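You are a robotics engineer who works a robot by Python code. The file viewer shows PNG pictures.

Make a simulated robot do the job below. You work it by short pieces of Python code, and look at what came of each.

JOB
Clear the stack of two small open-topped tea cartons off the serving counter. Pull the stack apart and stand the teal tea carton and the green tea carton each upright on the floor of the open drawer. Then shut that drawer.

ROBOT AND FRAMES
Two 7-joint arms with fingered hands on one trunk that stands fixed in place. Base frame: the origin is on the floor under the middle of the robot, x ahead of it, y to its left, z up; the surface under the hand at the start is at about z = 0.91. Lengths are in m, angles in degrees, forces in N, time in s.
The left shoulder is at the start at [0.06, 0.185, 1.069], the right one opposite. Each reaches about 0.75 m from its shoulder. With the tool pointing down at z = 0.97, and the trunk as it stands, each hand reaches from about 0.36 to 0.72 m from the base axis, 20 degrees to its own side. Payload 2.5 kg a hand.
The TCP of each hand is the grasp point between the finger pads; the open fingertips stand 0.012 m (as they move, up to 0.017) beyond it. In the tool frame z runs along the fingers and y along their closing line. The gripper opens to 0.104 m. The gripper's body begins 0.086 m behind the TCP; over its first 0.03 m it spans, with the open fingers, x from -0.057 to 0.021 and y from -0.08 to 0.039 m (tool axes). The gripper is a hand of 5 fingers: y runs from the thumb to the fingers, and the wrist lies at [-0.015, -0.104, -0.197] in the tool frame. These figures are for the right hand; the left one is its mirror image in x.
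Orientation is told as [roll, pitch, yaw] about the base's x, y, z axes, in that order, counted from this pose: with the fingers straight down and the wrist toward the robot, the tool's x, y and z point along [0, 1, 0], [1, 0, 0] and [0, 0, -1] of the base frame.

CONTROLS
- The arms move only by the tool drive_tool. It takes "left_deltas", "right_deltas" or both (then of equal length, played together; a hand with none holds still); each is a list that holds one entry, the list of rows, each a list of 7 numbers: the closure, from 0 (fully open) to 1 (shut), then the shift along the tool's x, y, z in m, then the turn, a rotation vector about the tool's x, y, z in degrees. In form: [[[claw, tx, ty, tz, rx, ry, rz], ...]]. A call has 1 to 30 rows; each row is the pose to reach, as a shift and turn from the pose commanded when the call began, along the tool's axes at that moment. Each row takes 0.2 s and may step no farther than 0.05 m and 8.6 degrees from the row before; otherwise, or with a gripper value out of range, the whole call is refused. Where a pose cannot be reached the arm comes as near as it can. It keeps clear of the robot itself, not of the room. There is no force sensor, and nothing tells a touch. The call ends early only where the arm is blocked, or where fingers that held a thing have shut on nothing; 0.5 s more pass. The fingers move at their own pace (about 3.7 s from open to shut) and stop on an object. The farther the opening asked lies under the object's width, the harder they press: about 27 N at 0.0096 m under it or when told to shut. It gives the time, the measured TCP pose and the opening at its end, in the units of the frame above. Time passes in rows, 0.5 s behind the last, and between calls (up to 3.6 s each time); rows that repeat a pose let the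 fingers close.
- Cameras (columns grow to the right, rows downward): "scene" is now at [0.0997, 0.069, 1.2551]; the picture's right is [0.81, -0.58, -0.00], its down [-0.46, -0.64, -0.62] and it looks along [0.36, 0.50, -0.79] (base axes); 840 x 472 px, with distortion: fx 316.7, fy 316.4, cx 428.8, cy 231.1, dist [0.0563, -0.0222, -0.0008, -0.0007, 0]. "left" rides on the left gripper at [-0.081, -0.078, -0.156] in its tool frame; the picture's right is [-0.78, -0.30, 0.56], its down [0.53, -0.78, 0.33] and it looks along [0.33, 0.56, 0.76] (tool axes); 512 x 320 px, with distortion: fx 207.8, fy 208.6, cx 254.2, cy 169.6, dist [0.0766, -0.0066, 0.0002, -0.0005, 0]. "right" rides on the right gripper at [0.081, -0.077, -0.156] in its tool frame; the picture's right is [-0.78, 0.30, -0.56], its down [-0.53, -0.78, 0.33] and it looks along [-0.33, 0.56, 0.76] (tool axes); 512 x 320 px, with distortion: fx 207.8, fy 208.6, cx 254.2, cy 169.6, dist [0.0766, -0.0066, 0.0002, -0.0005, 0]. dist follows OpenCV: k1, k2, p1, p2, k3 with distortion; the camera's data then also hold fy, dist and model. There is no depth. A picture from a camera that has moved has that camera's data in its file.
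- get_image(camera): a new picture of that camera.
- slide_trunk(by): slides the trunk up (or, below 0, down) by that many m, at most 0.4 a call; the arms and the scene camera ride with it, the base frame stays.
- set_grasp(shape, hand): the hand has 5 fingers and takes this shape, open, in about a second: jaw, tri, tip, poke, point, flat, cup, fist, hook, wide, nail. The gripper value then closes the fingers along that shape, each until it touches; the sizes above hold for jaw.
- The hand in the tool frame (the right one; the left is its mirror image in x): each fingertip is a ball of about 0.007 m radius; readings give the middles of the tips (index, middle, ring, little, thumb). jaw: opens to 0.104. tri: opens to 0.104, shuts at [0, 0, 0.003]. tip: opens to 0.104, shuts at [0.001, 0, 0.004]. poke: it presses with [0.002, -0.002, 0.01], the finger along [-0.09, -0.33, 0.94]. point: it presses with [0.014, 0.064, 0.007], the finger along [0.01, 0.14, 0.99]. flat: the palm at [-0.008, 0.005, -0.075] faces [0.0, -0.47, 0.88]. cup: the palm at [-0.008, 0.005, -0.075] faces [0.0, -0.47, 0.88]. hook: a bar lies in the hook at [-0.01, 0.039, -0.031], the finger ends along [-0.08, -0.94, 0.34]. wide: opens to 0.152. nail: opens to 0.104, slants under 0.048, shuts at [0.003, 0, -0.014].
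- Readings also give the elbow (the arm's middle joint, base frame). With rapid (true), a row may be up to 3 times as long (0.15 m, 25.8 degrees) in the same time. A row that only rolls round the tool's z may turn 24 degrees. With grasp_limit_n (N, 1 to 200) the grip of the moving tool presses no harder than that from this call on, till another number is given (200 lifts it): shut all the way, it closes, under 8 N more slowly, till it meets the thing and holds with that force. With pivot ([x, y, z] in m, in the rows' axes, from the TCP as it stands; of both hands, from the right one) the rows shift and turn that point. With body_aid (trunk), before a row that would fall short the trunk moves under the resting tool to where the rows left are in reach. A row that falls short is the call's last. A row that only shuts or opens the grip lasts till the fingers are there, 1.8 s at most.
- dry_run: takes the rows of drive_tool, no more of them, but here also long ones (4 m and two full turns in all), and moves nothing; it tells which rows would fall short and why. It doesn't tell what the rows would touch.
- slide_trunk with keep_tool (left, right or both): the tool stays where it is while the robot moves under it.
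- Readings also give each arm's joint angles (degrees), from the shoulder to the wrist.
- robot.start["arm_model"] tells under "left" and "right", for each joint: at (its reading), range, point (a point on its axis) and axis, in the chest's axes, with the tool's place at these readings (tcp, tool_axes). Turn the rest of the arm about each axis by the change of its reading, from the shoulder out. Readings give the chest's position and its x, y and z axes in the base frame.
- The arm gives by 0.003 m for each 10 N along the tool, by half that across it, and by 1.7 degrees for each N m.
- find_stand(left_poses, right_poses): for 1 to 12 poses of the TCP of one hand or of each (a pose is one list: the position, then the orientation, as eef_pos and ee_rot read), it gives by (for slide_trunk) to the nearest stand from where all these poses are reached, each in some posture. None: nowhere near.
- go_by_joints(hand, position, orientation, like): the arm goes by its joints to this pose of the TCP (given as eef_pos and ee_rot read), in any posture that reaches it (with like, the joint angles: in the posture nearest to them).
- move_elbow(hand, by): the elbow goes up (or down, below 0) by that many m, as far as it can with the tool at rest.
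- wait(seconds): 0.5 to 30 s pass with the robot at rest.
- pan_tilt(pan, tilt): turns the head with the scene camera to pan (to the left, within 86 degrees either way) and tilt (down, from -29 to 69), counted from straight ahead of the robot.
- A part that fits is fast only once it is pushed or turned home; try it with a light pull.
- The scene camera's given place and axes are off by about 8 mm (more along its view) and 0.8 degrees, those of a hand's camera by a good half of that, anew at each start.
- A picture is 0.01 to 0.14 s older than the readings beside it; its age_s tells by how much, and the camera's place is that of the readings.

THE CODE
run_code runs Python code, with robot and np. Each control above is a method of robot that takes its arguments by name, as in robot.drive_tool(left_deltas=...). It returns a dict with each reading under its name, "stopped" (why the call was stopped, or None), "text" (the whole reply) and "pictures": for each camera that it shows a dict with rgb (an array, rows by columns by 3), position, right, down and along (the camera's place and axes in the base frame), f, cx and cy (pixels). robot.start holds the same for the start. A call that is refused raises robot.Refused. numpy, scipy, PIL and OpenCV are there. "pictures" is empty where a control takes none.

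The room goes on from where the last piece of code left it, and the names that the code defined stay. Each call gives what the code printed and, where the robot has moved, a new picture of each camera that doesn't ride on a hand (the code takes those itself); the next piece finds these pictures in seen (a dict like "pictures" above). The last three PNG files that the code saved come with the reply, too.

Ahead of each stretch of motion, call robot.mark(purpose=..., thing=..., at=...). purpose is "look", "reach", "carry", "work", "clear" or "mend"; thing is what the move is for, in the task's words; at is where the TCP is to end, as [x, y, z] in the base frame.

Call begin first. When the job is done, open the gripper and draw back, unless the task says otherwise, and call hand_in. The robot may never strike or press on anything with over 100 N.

Request:
begin()

```text
The code runs in /workdir/runs/start0.
t: 0.0
left_eef_pos: [0.2168, 0.3172, 1.1703]
left_ee_rot: [0.0, 0.0, 0.1]
left_gripper_width: 0.1035
left_shape: jaw
left_fingertips: [[-0.0057, 0.058, 0.0032], [0.0112, 0.0589, 0.0039], [0.0278, 0.0593, -0.0003], [0.0432, 0.0574, -0.0192], [0.0, -0.0589, 0.0012]]
left_joint angles: [51.9, 129.9, 4.3, 109.5, 133.5, -94.9, 17.6]
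left_elbow: [-0.064, 0.3905, 1.1921]
right_eef_pos: [0.3795, 0.0477, 1.1837]
right_ee_rot: [-0.1, 0.0, 0.1]
right_gripper_width: 0.1037
right_shape: jaw
right_fingertips: [[0.0054, 0.0577, 0.0031], [-0.011, 0.0579, 0.0043], [-0.028, 0.059, -0.0003], [-0.0431, 0.0568, -0.0193], [0.0008, -0.0594, 0.0028]]
right_joint angles: [136.1, 6.6, -76.0, 77.1, -84.3, 106.5, -107.5]
right_elbow: [0.2448, -0.1973, 1.2655]
trunk travel left (down, up): [-0.624, 0.226]
chest position: [0.0022, 0.002, 1.0679]
chest axes: [[1.0, 0.0, -0.0017], [0.0, 1.0, -0.0018], [0.0017, 0.0018, 1.0]]
head pan, tilt: [54.5, 51.7]
at 0 s; pictures: scene
```

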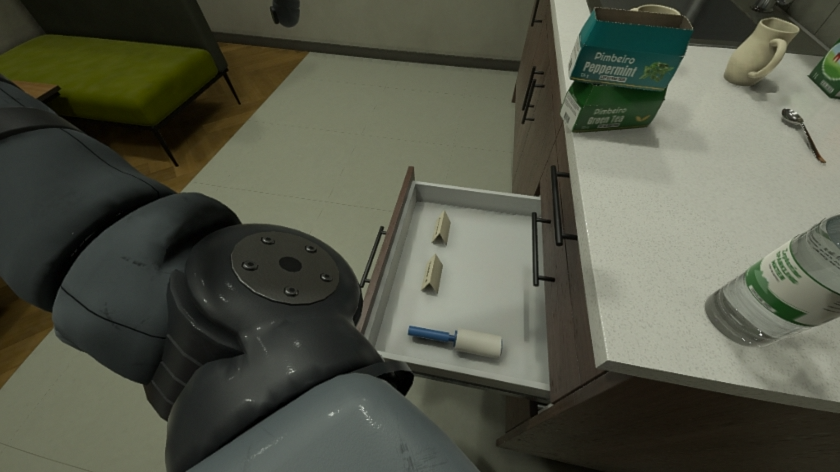

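```python
import json
from PIL import Image
print({k:v for k,v in robot.start.items() if k not in ('pictures','text')})
ims={}
for c in ['scene','left','right']:
    r=robot.get_image(camera=c)
    p=r['pictures'][c]; ims[c]=p
    print(c,{k:v for k,v in p.items() if k!='rgb'})
    im=Image.fromarray(p['rgb']); im=im.resize((im.width*2,im.height*2),Image.LANCZOS); im.save(c+'0.png')
print([m for m in dir(robot) if not m.startswith('_')])
```

```text
{'stopped': None, 't': 0.0, 'left_eef_pos': [0.2168, 0.3172, 1.1703], 'left_ee_rot': [0.0, 0.0, 0.1], 'left_gripper_width': 0.1035, 'left_shape': 'jaw', 'left_fingertips': [[-0.0057, 0.058, 0.0032], [0.0112, 0.0589, 0.0039], [0.0278, 0.0593, -0.0003], [0.0432, 0.0574, -0.0192], [0.0, -0.0589, 0.0012]], 'left_joint angles': [51.9, 129.9, 4.3, 109.5, 133.5, -94.9, 17.6], 'left_elbow': [-0.064, 0.3905, 1.1921], 'right_eef_pos': [0.3795, 0.0477, 1.1837], 'right_ee_rot': [-0.1, 0.0, 0.1], 'right_gripper_width': 0.1037, 'right_shape': 'jaw', 'right_fingertips': [[0.0054, 0.0577, 0.0031], [-0.011, 0.0579, 0.0043], [-0.028, 0.059, -0.0003], [-0.0431, 0.0568, -0.0193], [0.0008, -0.0594, 0.0028]], 'right_joint angles': [136.1, 6.6, -76.0, 77.1, -84.3, 106.5, -107.5], 'right_elbow': [0.2448, -0.1973, 1.2655], 'trunk travel left (down, up)': [-0.624, 0.226], 'chest position': [0.0022, 0.002, 1.0679], 'chest axes': [[1.0, 0.0, -0.0017], [0.0, 1.0, -0.0018], [0.0017, 0.0018, 1.0]], 'head pan, tilt': [54.5, 51.7], 'arm_model': {'left': {'at': [51.9, 129.87, 4.27, 109.54, 133.5, -94.87, 17.62], 'range': [[-66.0, 170.0], [-23.0, 147.0], [-147.0, 147.0], [2.0, 144.0], [-164.0, 164.0], [-115.0, 115.0], [-172.0, 172.0]], 'point': [[0.0581, 0.1229, 0.0003], [0.0581, 0.1831, 0.0004], [0.0172, 0.2452, 0.0325], [-0.0669, 0.3891, 0.1237], [-0.0151,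 0.3785, 0.189], [0.1072, 0.326, 0.3002], [0.1405, 0.3262, 0.2564]], 'axis': [[0.0, -1.0, -0.0018], [0.6157, -0.0014, 0.788], [0.5052, -0.7668, -0.3961], [0.6489, 0.64, -0.4114], [-0.7051, 0.3028, -0.6411], [-0.2395, -0.9528, -0.1866], [-0.6051, -0.0039, 0.7961]], 'slides': [False, False, False, False, False, False, False], 'tcp': [0.2125, 0.3119, 0.1033], 'tool_axes': [[-0.0016, 1.0, 0.0037], [1.0, 0.0016, 0.0041], [0.0041, 0.0037, -1.0]]}, 'right': {'at': [136.12, 6.56, -75.98, 77.08, -84.27, 106.54, -107.49], 'range': [[-66.0, 170.0], [-23.0, 147.0], [-147.0, 147.0], [2.0, 144.0], [-164.0, 164.0], [-115.0, 115.0], [-172.0, 172.0]], 'point': [[0.0581, -0.1267, -0.0002], [0.0581, -0.1869, -0.0003], [0.1138, -0.1963, 0.0578], [0.2418, -0.1989, 0.1983], [0.2603, -0.1309, 0.2441], [0.2704, 0.0274, 0.314], [0.3036, 0.0275, 0.2702]], 'axis': [[0.0, -1.0, -0.0018], [0.722, 0.0013, -0.6919], [0.6874, -0.1156, 0.717], [-0.7196, -0.2418, 0.6509], [0.058, 0.9132, 0.4033], [-0.7603, 0.3022, -0.575], [0.6037, 0.0021, -0.7972]], 'slides': [False, False, False, False, False, False, False], 'tcp': [0.3753, 0.043, 0.1171], 'tool_axes': [[0.0002, 1.0, 0.0028], [1.0, -0.0002, 0.0024], [0.0024, 0.0028, -1.0]]}}}
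scene {'position': array([0.0997, 0.069 , 1.2551]), 'right': array([ 8.142e-01, -5.806e-01, -4.000e-04]), 'down': array([-0.4567, -0.64  , -0.6179]), 'along': array([ 0.3585,  0.5033, -0.7862]), 'f': 316.7, 'cx': 428.8, 'cy': 231.1, 'fy': 316.4, 'dist': array([ 0.0563, -0.0222, -0.0008, -0.0007,  0.    ]), 'model': 'radial', 'age_s': 0.088}
left {'position': array([0.1391, 0.2351, 1.324 ]), 'right': array([-0.2968, -0.7762, -0.5563]), 'down': array([-0.7772,  0.5348, -0.3315]), 'along': array([ 0.5548,  0.3339, -0.762 ]), 'f': 207.8, 'cx': 254.2, 'cy': 169.6, 'fy': 208.6, 'dist': array([ 0.0766, -0.0066,  0.0002, -0.0005,  0.    ]), 'model': 'radial', 'age_s': 0.09}
right {'position': array([0.3015, 0.1292, 1.3401]), 'right': array([ 0.2962, -0.7764,  0.5562]), 'down': array([-0.7777, -0.5341, -0.3315]), 'along': array([ 0.5545, -0.3344, -0.762 ]), 'f': 207.8, 'cx': 254.2, 'cy': 169.6, 'fy': 208.6, 'dist': array([ 0.0766, -0.0066,  0.0002, -0.0005,  0.    ]), 'model': 'radial', 'age_s': 0.099}
['Refused', 'start']
at 0 s; pictures: scene0.png, left0.png, right0.png
```

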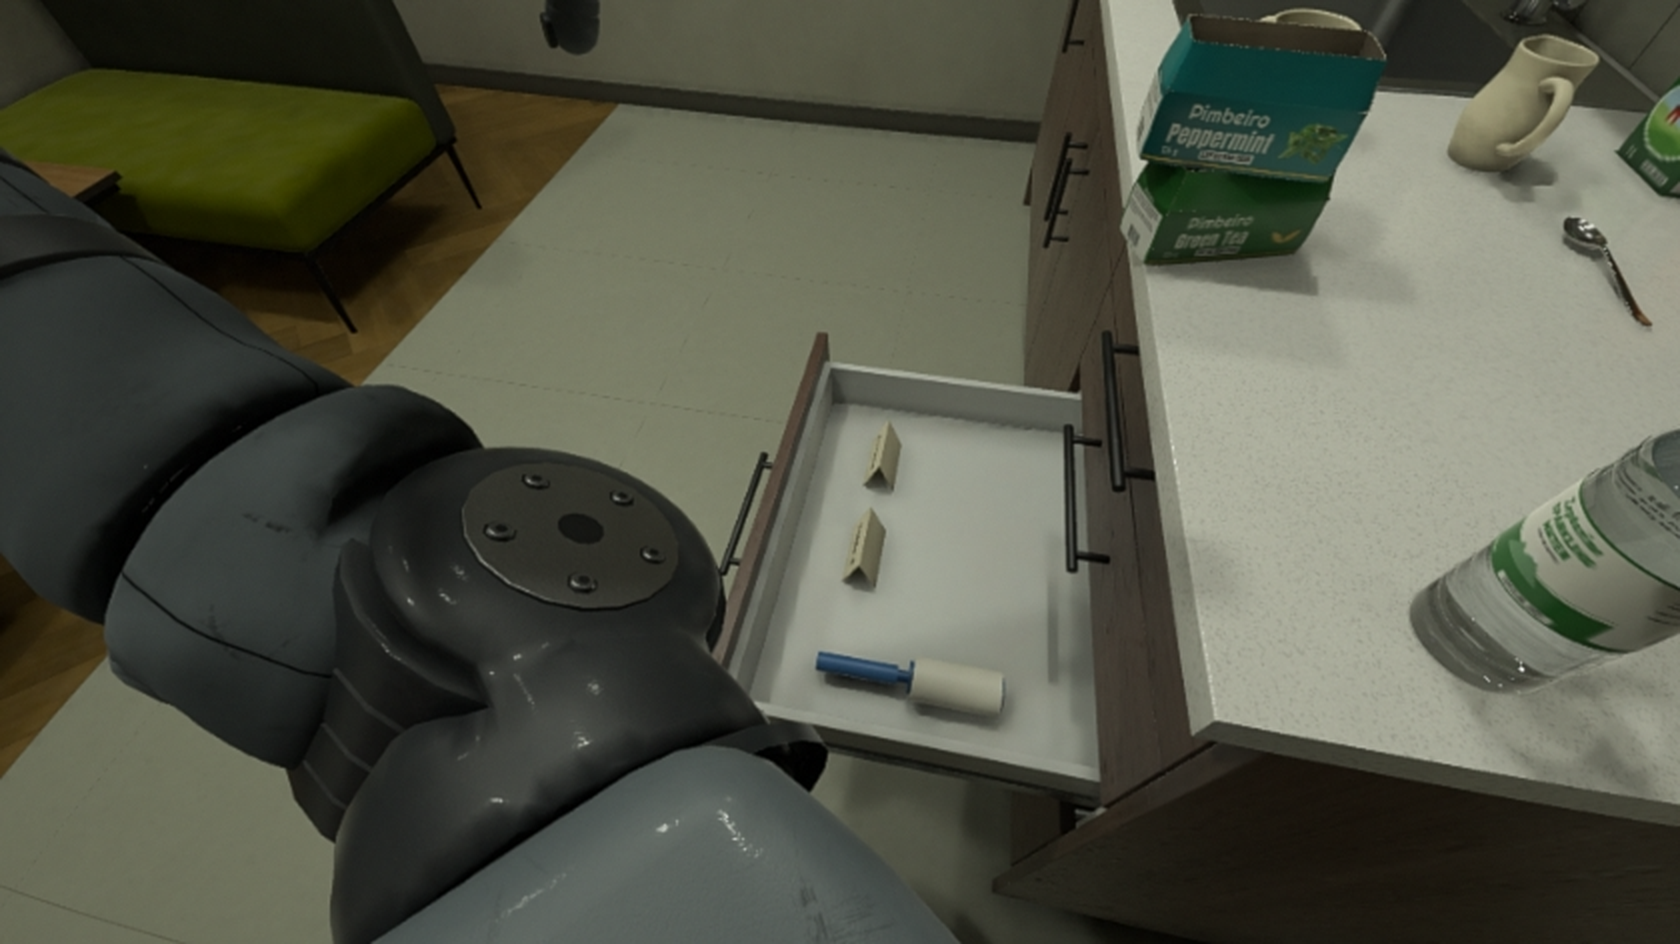

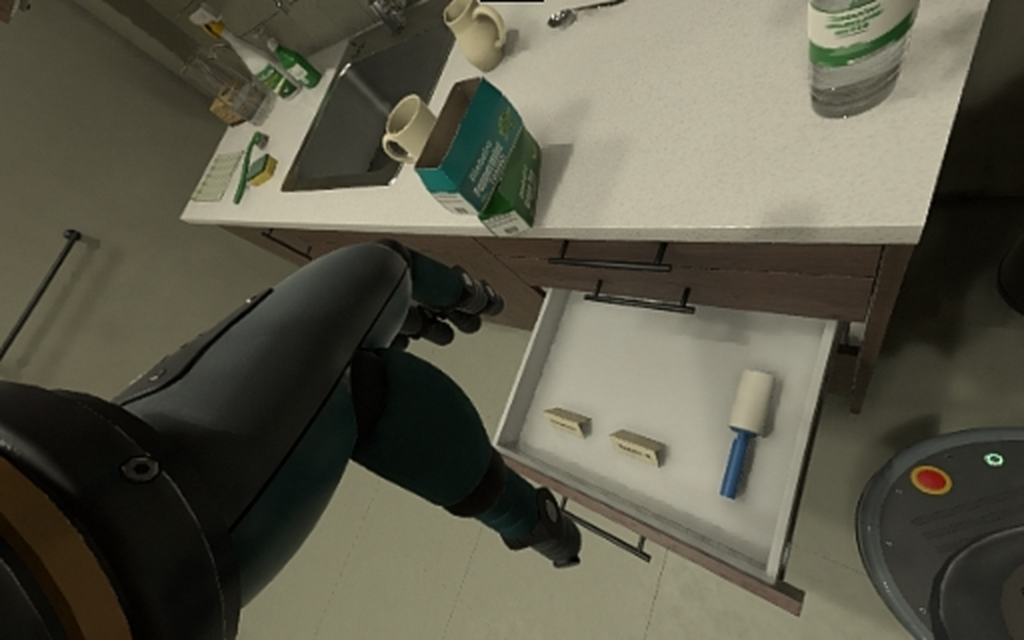

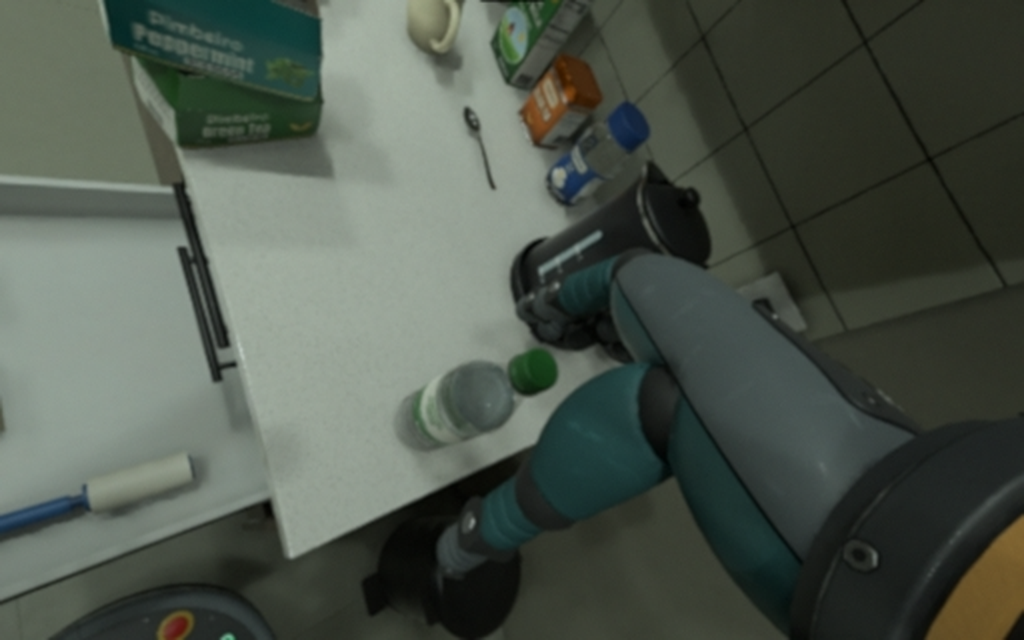

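```python
import cv2
from scipy.spatial.transform import Rotation as Rot
def K(p): return np.array([[p['f'],0,p['cx']],[0,p.get('fy',p['f']),p['cy']],[0,0,1.]])
def Rc(p): return np.array([p['right'],p['down'],p['along']],float)
def ray(p,u,v):
    x=cv2.undistortPoints(np.array([[[u,v]]],float),K(p),np.array(p['dist'],float))[0,0]
    d=Rc(p).T@np.array([x[0],x[1],1.]); return np.array(p['position'],float),d/np.linalg.norm(d)
def onz(p,u,v,z):
    o,d=ray(p,u,v); return o+d*(z-o[2])/d[2]
def proj(p,X):
    X=np.atleast_2d(np.array(X,float)); Xc=(X-np.array(p['position']))@Rc(p).T
    uv,_=cv2.projectPoints(Xc,np.zeros(3),np.zeros(3),K(p),np.array(p['dist'],float)); return uv[:,0]
def tri(obs):
    A=np.zeros((3,3));b=np.zeros(3)
    for p,u,v in obs:
        o,d=ray(p,u,v); M=np.eye(3)-np.outer(d,d); A+=M;b+=M@o
    X=np.linalg.solve(A,b)
    return X,[np.round(proj(p,X)[0]-[u,v],1) for p,u,v in obs]
from PIL import ImageDraw
def crop(p,box,s,name,pts=None,grid=20,gain=1.0,lines=None):
    a=p['rgb'].astype(float)
    if gain!=1: a=255*(a/255)**(1/gain)
    im=Image.fromarray(np.clip(a,0,255).astype(np.uint8)).crop(box); im=im.resize((im.width*s,im.height*s),Image.BICUBIC)
    d=ImageDraw.Draw(im)
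    T=lambda u,v:((u-box[0]+.5)*s,(v-box[1]+.5)*s)
    if grid:
        for u in range((box[0]//grid+1)*grid,box[2],grid):
            x=T(u,0)[0]; d.line([x,0,x,8],fill=(255,255,0)); d.text((x+2,8),str(u),fill=(255,255,0))
            for v in range((box[1]//grid+1)*grid,box[3],grid):
                x,y=T(u,v); d.point([x,y],fill=(255,255,0)); d.line([x-1,y,x+1,y],fill=(255,255,0)); d.line([x,y-1,x,y+1],fill=(255,255,0))
        for v in range((box[1]//grid+1)*grid,box[3],grid):
            y=T(0,v)[1]; d.line([0,y,8,y],fill=(255,255,0)); d.text((10,y-5),str(v),fill=(255,255,0))
    if pts is not None:
        for u,v in pts:
            x,y=T(u,v); d.ellipse([x-3,y-3,x+3,y+3],outline=(255,0,0))
    if lines is not None:
        for L in lines:
            d.line([T(*q) for q in L],fill=(255,0,255),width=1)
    im.save(name)
crop(ims['scene'],(545,0,715,145),8,'a.png',grid=10,gain=1.4)
crop(ims['left'],(180,25,290,130),11,'b.png',grid=10,gain=1.4)
crop(ims['right'],(40,0,180,90),9,'c.png',grid=10,gain=1.4)
```

```text
at 0 s; pictures: a.png, b.png, c.png
```

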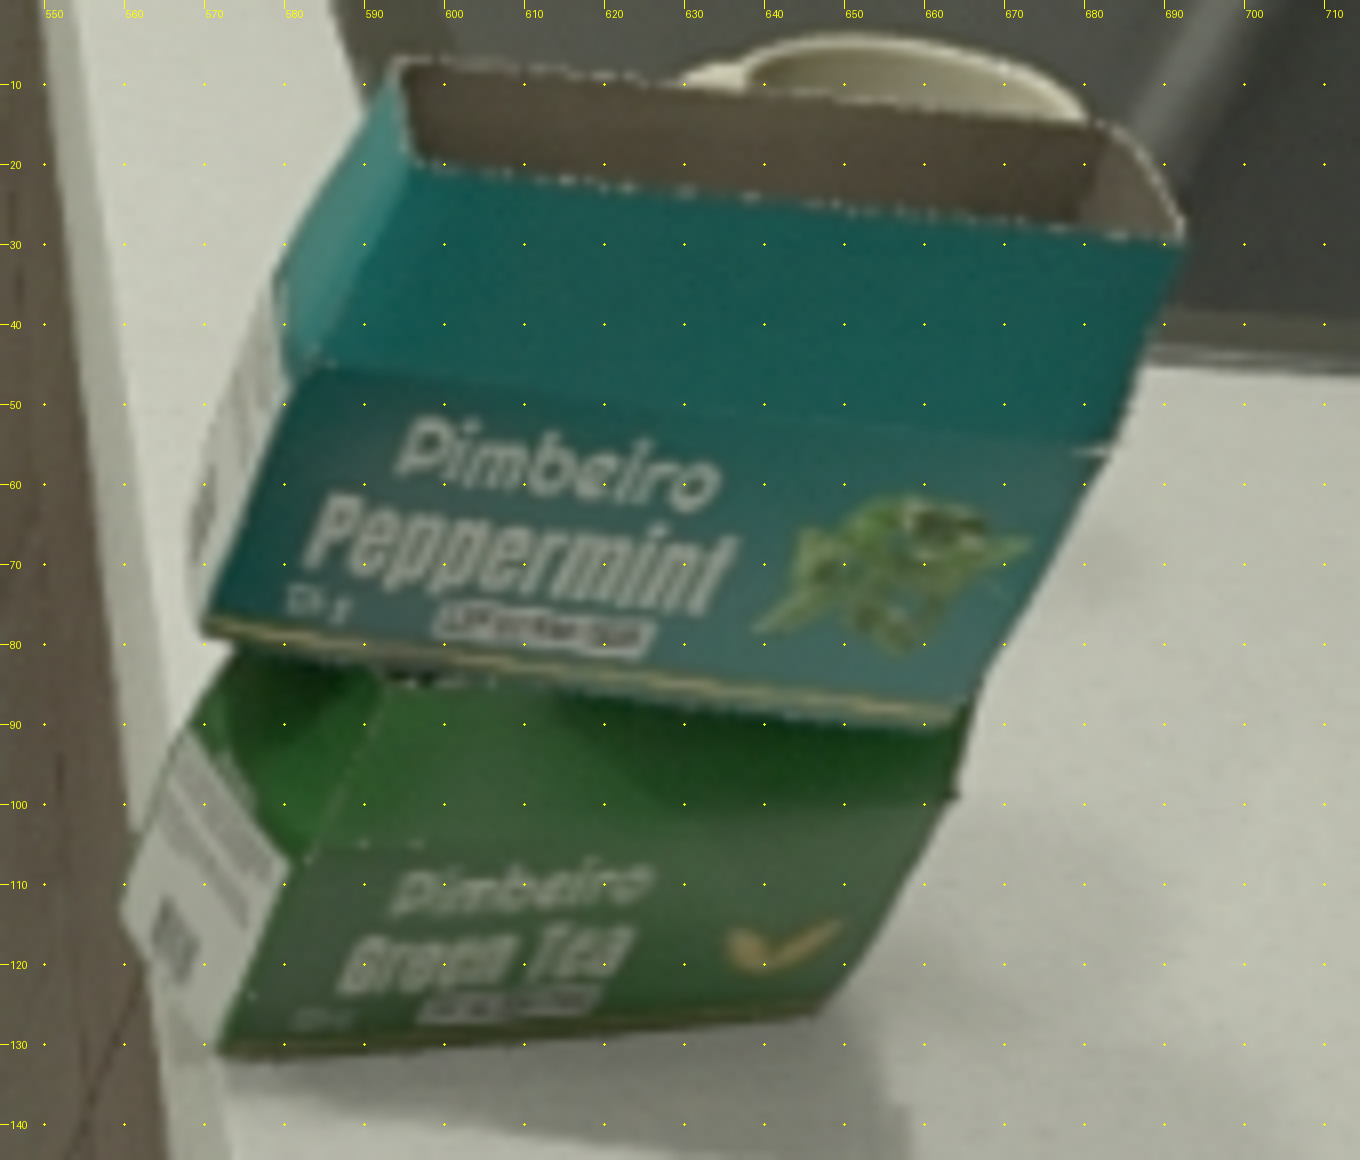

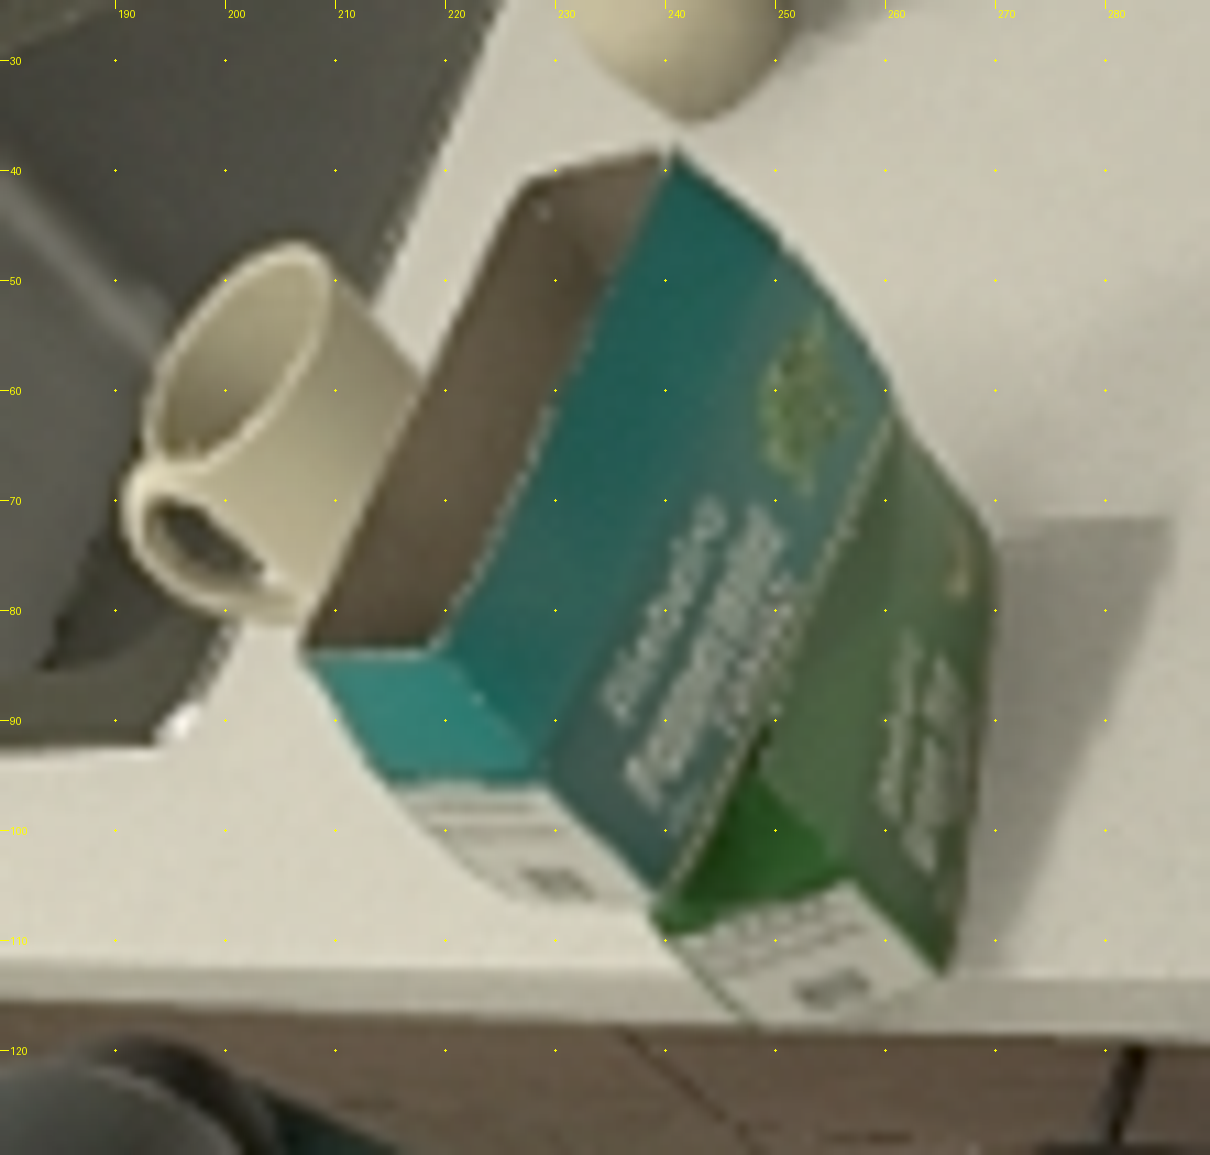

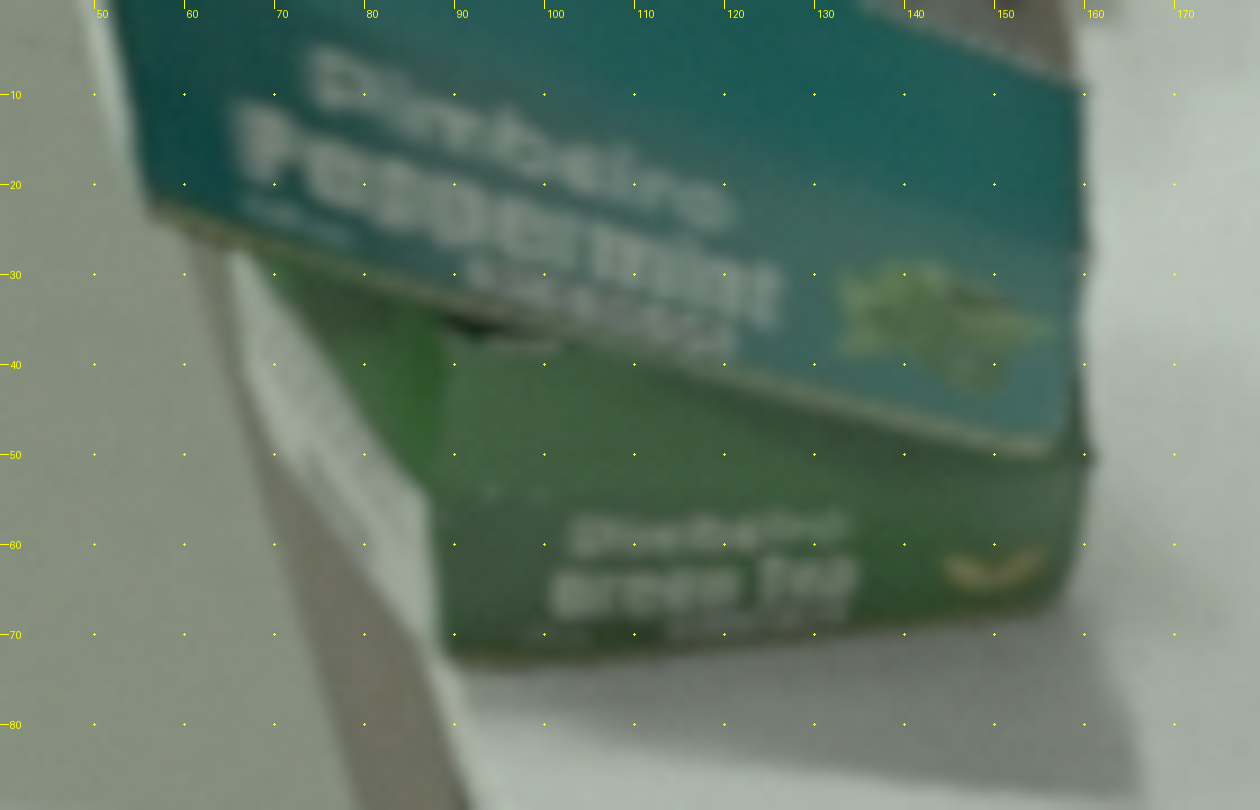

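```python
S,L,R=ims['scene'],ims['left'],ims['right']
np.set_printoptions(precision=4,suppress=True,linewidth=150)
P={}
obs={
'g_b_nl':[(S,571.5,131.5),(L,265.5,113.2),(R,88.7,73.5)],
'g_b_nr':[(S,647,126.5),(L,270,76),(R,157,67.5)],
'g_m_nl':[(S,580.7,107.5),(L,257,104.7),(R,87,54.5)],
'g_m_fl':[(S,567.5,91),(L,240.5,109.8),(R,66,27)],
'g_m_nr':[(S,664,99),(R,161,50.5)],
't_b_nl':[(S,569.5,79),(L,239.5,107),(R,56,23.5)],
't_b_nr':[(S,663.5,90.5),(L,261,62),(R,157,50.5)],
't_m_nl':[(S,581,47),(L,229.3,96)],
't_m_nr':[(S,683.5,56),(L,251,47),(R,160.5,28)],
't_t_nl':[(S,596,19.5),(L,219,83.7)],
't_t_fl':[(S,594,7.3),(L,206.8,83.8)],
't_t_nr':[(S,692.7,29.5),(L,240.7,38),(R,160,9)],
't_t_fr':[(S,683,15),(L,227.5,41)],
'counter corner':[(S,607,360.5),(L,460,113),(R,146,277)],
}
for k,o in obs.items():
    X,e=tri(o);P[k]=X;print(k,X,e)
crop(S,(340,150,620,420),5,'a.png',grid=20,gain=1.3)
crop(L,(235,100,475,320),6,'b.png',grid=20,gain=1.3)
crop(R,(0,70,240,320),5,'c.png',grid=20,gain=1.3)
```

```text
g_b_nl [0.5688 0.318  0.9265] [array([-4.6,  0.3]), array([-0.6, -1.8]), array([2.7, 1.9])]
g_b_nr [0.6886 0.2566 0.92  ] [array([-7.2,  1. ]), array([-0.5, -2.6]), array([2.3, 1.7])]
g_m_nl [0.5698 0.3195 0.9688] [array([-4.8,  0.9]), array([-1.1, -2.3]), array([2.9, 2.8])]
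g_m_fl [0.5921 0.3645 0.9699] [array([-4.2,  0.7]), array([-0.4, -1.8]), array([2.6, 1.7])]
g_m_nr [0.6758 0.2511 0.9823] [array([-4.7, -1.9]), array([3.7, 2.5])]
t_b_nl [0.5597 0.3506 1.0048] [array([-5.4,  1.1]), array([-0.3, -2.4]), array([3.1, 1.8])]
t_b_nr [0.6527 0.2526 0.9968] [array([-8.3,  1.8]), array([-0.6, -3.2]), array([2.4, 1.8])]
t_m_nl [0.5575 0.3467 1.0494] [array([-5. ,  3.4]), array([-0.6, -3.3])]
t_m_nr [0.6465 0.252  1.0478] [array([-9.4,  2.1]), array([-1.2, -3.7]), array([3.2, 3.5])]
t_t_nl [0.5693 0.346  1.0808] [array([-5.2,  3.8]), array([-0.7, -3.4])]
t_t_fl [0.6033 0.3753 1.0811] [array([-4.8,  3.7]), array([-0.8, -3.2])]
t_t_nr [0.6442 0.2583 1.0789] [array([-9.6,  2.4]), array([-0.8, -3.6]), array([3.3, 3. ])]
t_t_fr [0.6816 0.2875 1.0779] [array([-6.3,  4.3]), array([-0.7, -3.8])]
counter corner [0.3093 0.0488 0.9024] [array([-6.1, -2.2]), array([-0.2, -1.3]), array([2.7, 0.5])]
at 0 s; pictures: a.png, b.png, c.png
```

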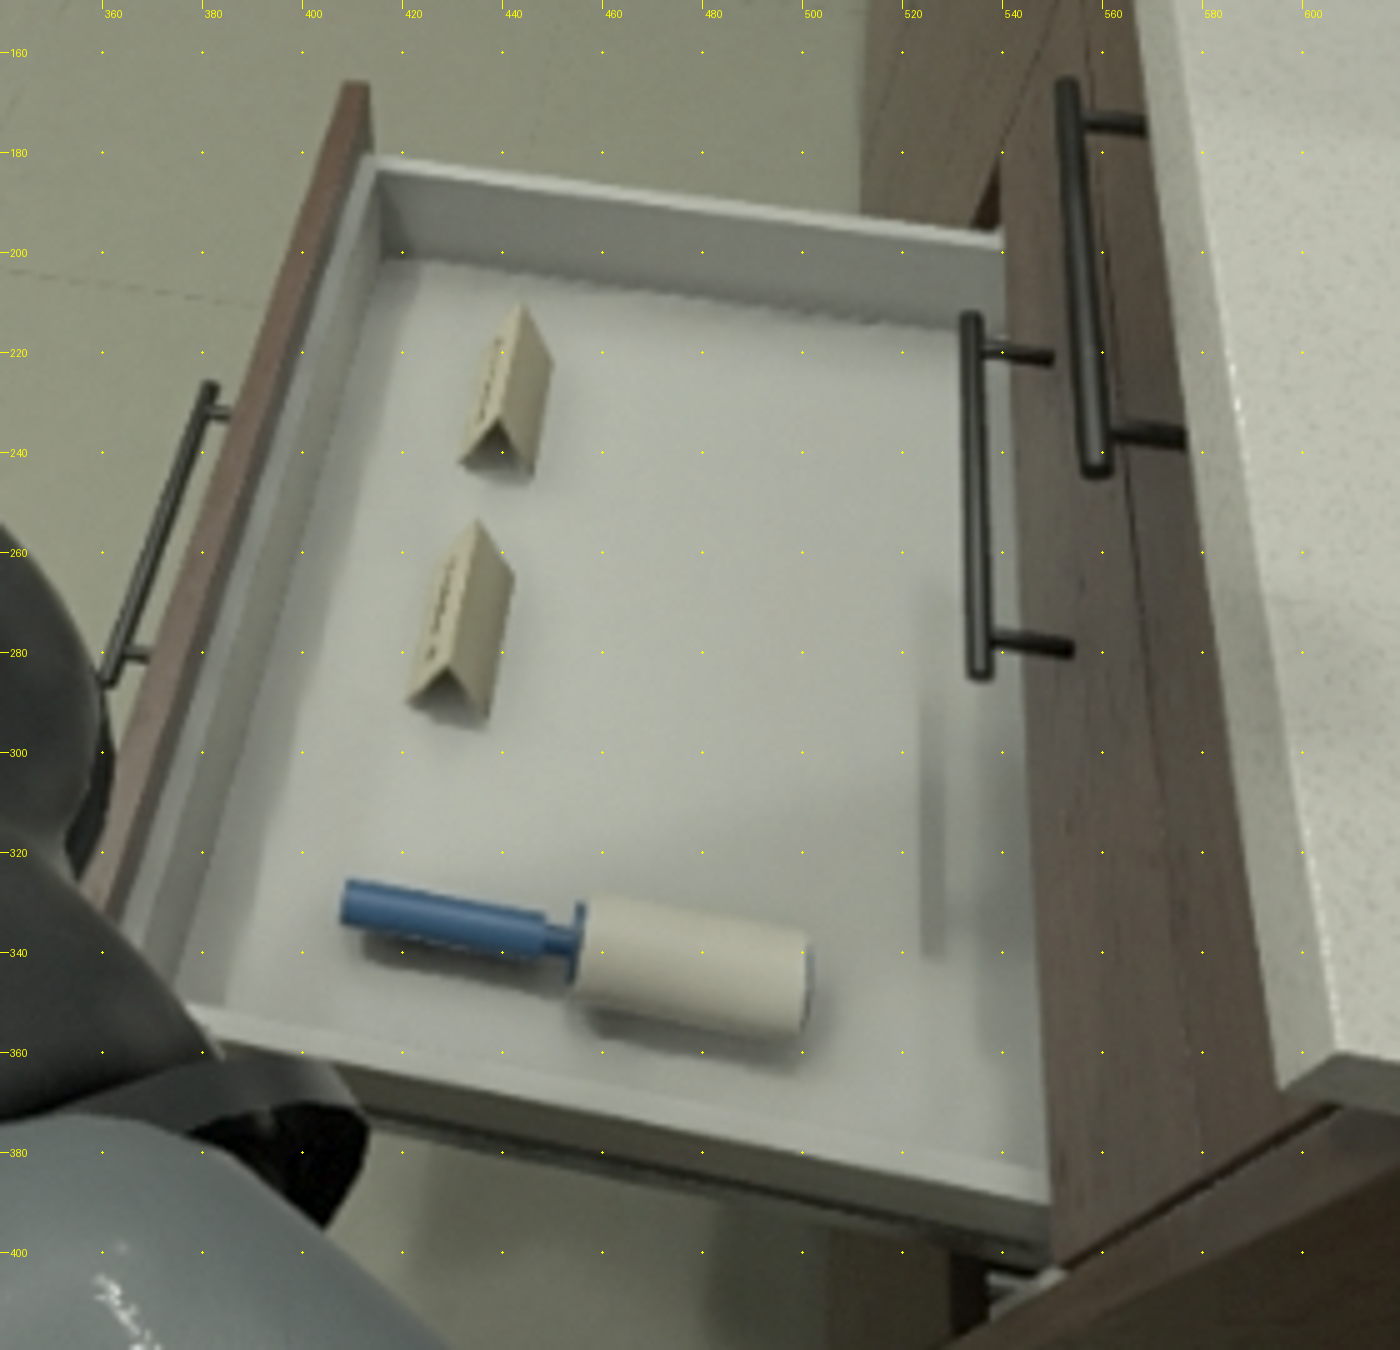

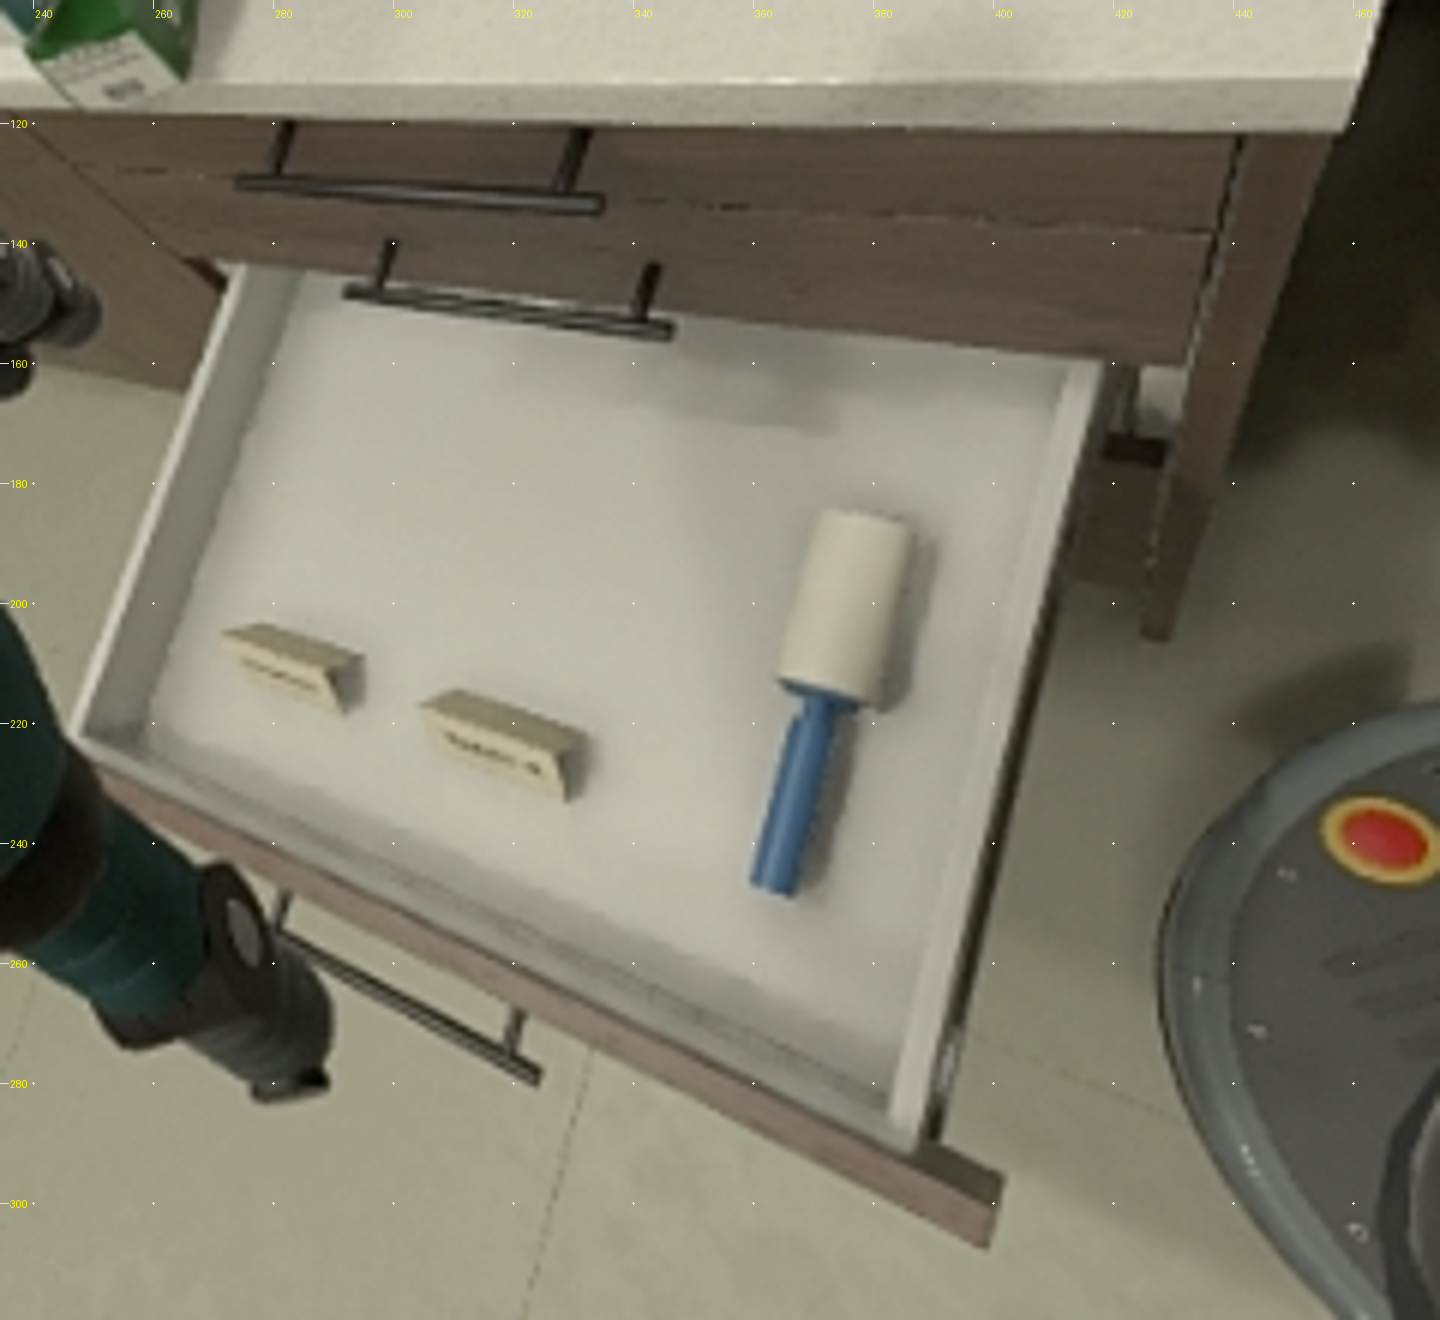

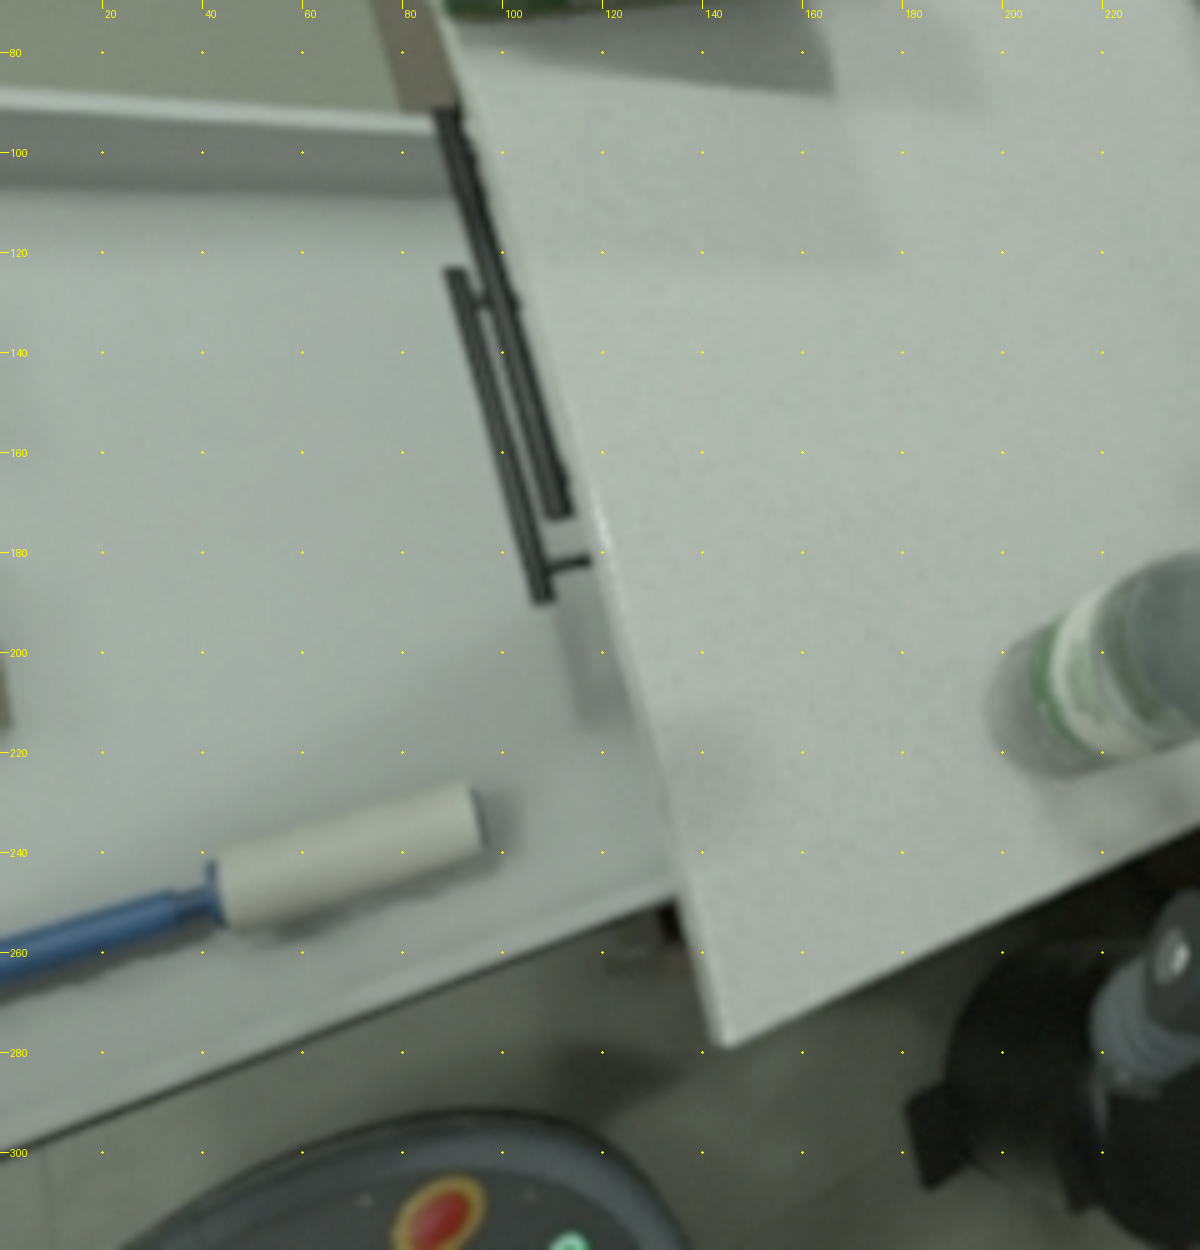

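```python
from scipy.optimize import least_squares
S['cam']='scene';L['cam']='left';R['cam']='right'
obs.update({
'counter corner':[(S,607,360.5),(L,461,112.7),(R,146,278.3)],
'counter corner b':[(S,596,367.5),(L,458.3,121.3)],
'h1f':[(S,552.7,165.8),(L,273.8,129.7),(R,88.5,91.5)],
'h1n':[(S,559,243.5),(L,335,133.3),(R,111.5,173)],
'h2f':[(S,533.7,212.7),(L,291.7,147.7),(R,90.3,123.3)],
'h2n':[(S,535.7,284.5),(L,346.8,154.3),(R,108.3,190)],
'h3n':[(S,361,286.5),(L,324,279)],
'h3pn':[(S,363.5,280),(L,319.3,276.2)],
'h3pf':[(S,380,231.7),(L,280.5,255.5)],
'c1rf':[(S,443.7,210.3),(L,271.3,205)],
'c1rn':[(S,439,233),(L,289.7,211)],
'c1nl':[(S,431.3,242),(L,291.7,218.7)],
'c1nr':[(S,446,244.7),(L,295,209)],
'c2rf':[(S,435,253.3),(L,304,217)],
'c2rn':[(S,429.3,283),(L,327.5,225)],
'c2nl':[(S,421,290.5),(L,329,233)],
'c2nr':[(S,437,293.5),(L,332.5,222),(R,1.5,215)],
'roll_h':[(S,408.5,330),(L,363.3,247.5)],
'roll_e':[(S,500.5,346),(L,379,186),(R,94.5,233)],
'dr_ff_top':[(S,414.7,183.3),(L,248.7,221)],
'dr_ff_floor':[(S,416,201),(L,258.5,218.5)],
'front2_low_near':[(S,551,403),(L,432,160.3)],
})
def corr(p,c):
    q=dict(p); M=Rc(p); 
    U,_,Vt=np.linalg.svd(M); M=U@Vt
    q['position']=np.array(p['position'])+M.T@c[:3]
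    M2=Rot.from_rotvec(c[3:]).as_matrix()@M
    q['right'],q['down'],q['along']=M2
    return q
cams=['scene','left','right']
def BA(obs,extra=None):
    keys=list(obs)
    x0=np.concatenate([np.zeros(18)]+[tri(obs[k])[0] for k in keys])
    def f(x):
        C={c:x[6*i:6*i+6] for i,c in enumerate(cams)}
        X={k:x[18+3*i:21+3*i] for i,k in enumerate(keys)}
        cache={}
        r=[]
        for k in keys:
            for p,u,v in obs[k]:
                if id(p) not in cache: cache[id(p)]=corr(p,C[p['cam']])
                r+=list((proj(cache[id(p)],X[k])[0]-[u,v])/0.6)
        for c in cams:
            s=1 if c=='scene' else .55
            r+=list(C[c][:3]/(np.array([.005,.005,.009])*s))+list(C[c][3:]/(np.radians(.6)*s))
        if extra: r+=list(extra(X))
        return np.array(r)
    s=least_squares(f,x0,loss='soft_l1',f_scale=2,x_scale=0.01)
    x=s.x
    C={c:x[6*i:6*i+6] for i,c in enumerate(cams)}
    X={k:x[18+3*i:21+3*i] for i,k in enumerate(keys)}
    return C,X,s.cost
def extra(X):
    r=[]
    def same(ks,s=.001):
        z=np.array([X[k][2] for k in ks]); r.extend((z-z.mean())/s)
    same(['counter corner','g_b_nl','g_b_nr']); same(['h1f','h1n']); same(['h2f','h2n']); same(['h3n','h3pn','h3pf'])
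    same(['c1nl','c1nr','c2nl','c2nr','dr_ff_floor']); same(['c1rf','c1rn','c2rf','c2rn'])
    same(['g_m_nl','g_m_fl','g_m_nr'])
    for a,b in [('h1f','h2f'),('h1n','h2n'),('counter corner','counter corner b'),('g_b_nl','g_m_nl')]:
        r.extend((X[a]-X[b])[:2]/.001)
    r.append((X['counter corner'][2]-.91)/.004)
    return r
C,X,cost=BA(obs,extra)
print(cost)
for c in cams: print(c,C[c][:3],np.degrees(C[c][3:]))
for k in X: print(k,X[k],[np.round(proj(corr(p,C[p['cam']]),X[k])[0]-[u,v],1) for p,u,v in obs[k]])
```

```text
33.09538660615257
scene [ 0.0001 -0.0002  0.0137] [0.367  0.3599 0.4672]
left [-0.0013 -0.0003 -0.0015] [0.1346 0.0959 0.1924]
right [0.0005 0.0014 0.0007] [ 0.2605 -0.154  -0.2397]
g_b_nl [0.5799 0.3261 0.9103] [array([-0.3,  0.2]), array([-0.2,  0.4]), array([ 0.2, -0.2])]
g_b_nr [0.6966 0.2607 0.9097] [array([-0.2, -0.1]), array([ 0.3, -1. ]), array([-0.2, -0. ])]
g_m_nl [0.5797 0.3267 0.9554] [array([ 0.3, -0.2]), array([-0.6, -0.1]), array([0. , 0.6])]
g_m_fl [0.603  0.373  0.9553] [array([ 0.6, -0.2]), array([0.6, 0.4]), array([-0.3, -0.1])]
g_m_nr [0.7028 0.2628 0.9561] [array([-0.3,  0.5]), array([ 0.5, -0.4])]
t_b_nl [0.5701 0.3588 0.9911] [array([-0.3, -0.2]), array([ 0.6, -0. ]), array([ 0.2, -0.2])]
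t_b_nr [0.6632 0.2575 0.9857] [array([-0.1,  0.3]), array([ 0.2, -0.9]), array([-0.3, -0.3])]
t_m_nl [0.5655 0.3556 1.0389] [array([-0.1,  0.1]), array([-0. , -0.3])]
t_m_nr [0.6606 0.2585 1.0358] [array([-0.4, -0. ]), array([-0.7, -0.5]), array([0.2, 0.4])]
t_t_nl [0.5774 0.3552 1.0706] [array([ 0.1, -0. ]), array([0. , 0.1])]
t_t_fl [0.6132 0.3861 1.0701] [array([ 0.2, -0.1]), array([0.1, 0.4])]
t_t_nr [0.6587 0.265  1.067 ] [array([-0.1, -0.1]), array([-0.1,  0. ]), array([0.1, 0.1])]
t_t_fr [0.6855 0.2952 1.0701] [array([ 0.2, -0.1]), array([0.1, 0.4])]
counter corner [0.3055 0.0523 0.9099] [array([0.1, 0. ]), array([ 0.1, -0.1]), array([-0.5, -0.1])]
counter corner b [0.3053 0.0525 0.8838] [array([0. , 0.1]), array([-0.2, -0.2])]
h1f [0.604  0.347  0.8081] [array([0.1, 0. ]), array([ 0.1, -0. ]), array([-0.3,  0. ])]
h1n [0.4625 0.2068 0.8082] [array([ 0.1, -0. ]), array([-0.4,  0.4]), array([0.1, 0.1])]
h2f [0.6039 0.3471 0.6631] [array([ 0.2, -0.3]), array([0.4, 0.1]), array([-0.1, -0.1])]
h2n [0.4626 0.2071 0.6633] [array([0.2, 0.1]), array([-0.2,  0.3]), array([0.2, 0.2])]
h3n [0.1826 0.4903 0.5195] [array([-0.3, -0.1]), array([ 0.2, -0.3])]
h3pn [0.1957 0.5025 0.5196] [array([-0.4,  0.2]), array([-0.2, -0.5])]
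h3pf [0.3081 0.6157 0.5196] [array([-0.4,  0.3]), array([-0.3, -0.5])]
c1rf [0.501  0.5662 0.5362] [array([ 0.1, -0.2]), array([0.3, 0.2])]
c1rn [0.4384 0.5031 0.5363] [array([0.3, 0.4]), array([-0.6,  0.3])]
c1nl [0.4271 0.5257 0.4778] [array([-0.1,  0.1]), array([-0.1, -0.1])]
c1nr [0.4573 0.4932 0.4778] [array([-0.1, -0.1]), array([ 0.1, -0.2])]
c2rf [0.3896 0.4558 0.5362] [array([-0. , -0.2]), array([ 0.2, -0. ])]
c2rn [0.3259 0.3908 0.5362] [array([ 0.1, -0.1]), array([0.1, 0.1])]
c2nl [0.3126 0.4112 0.4778] [array([-0.1, -0. ]), array([ 0.1, -0.1])]
c2nr [0.3427 0.3795 0.4778] [array([-0.1, -0.1]), array([ 0.1, -0.2]), array([-0. ,  0.1])]
roll_h [0.2228 0.3281 0.5117] [array([ 0.1, -0. ]), array([0. , 0.2])]
roll_e [0.3733 0.1783 0.514 ] [array([-0.2, -0.2]), array([0.1, 0.1]), array([0.3, 0. ])]
dr_ff_top [0.474  0.6791 0.572 ] [array([ 0.2, -0.1]), array([0.1, 0.4])]
dr_ff_floor [0.4853 0.6881 0.4779] [array([1.3, 0.2]), array([-0.4,  4.4])]
front2_low_near [0.3483 0.0412 0.5974] [array([ 0.2, -0.1]), array([0. , 0.3])]
at 0 s; pictures: none, as the robot has not moved
```

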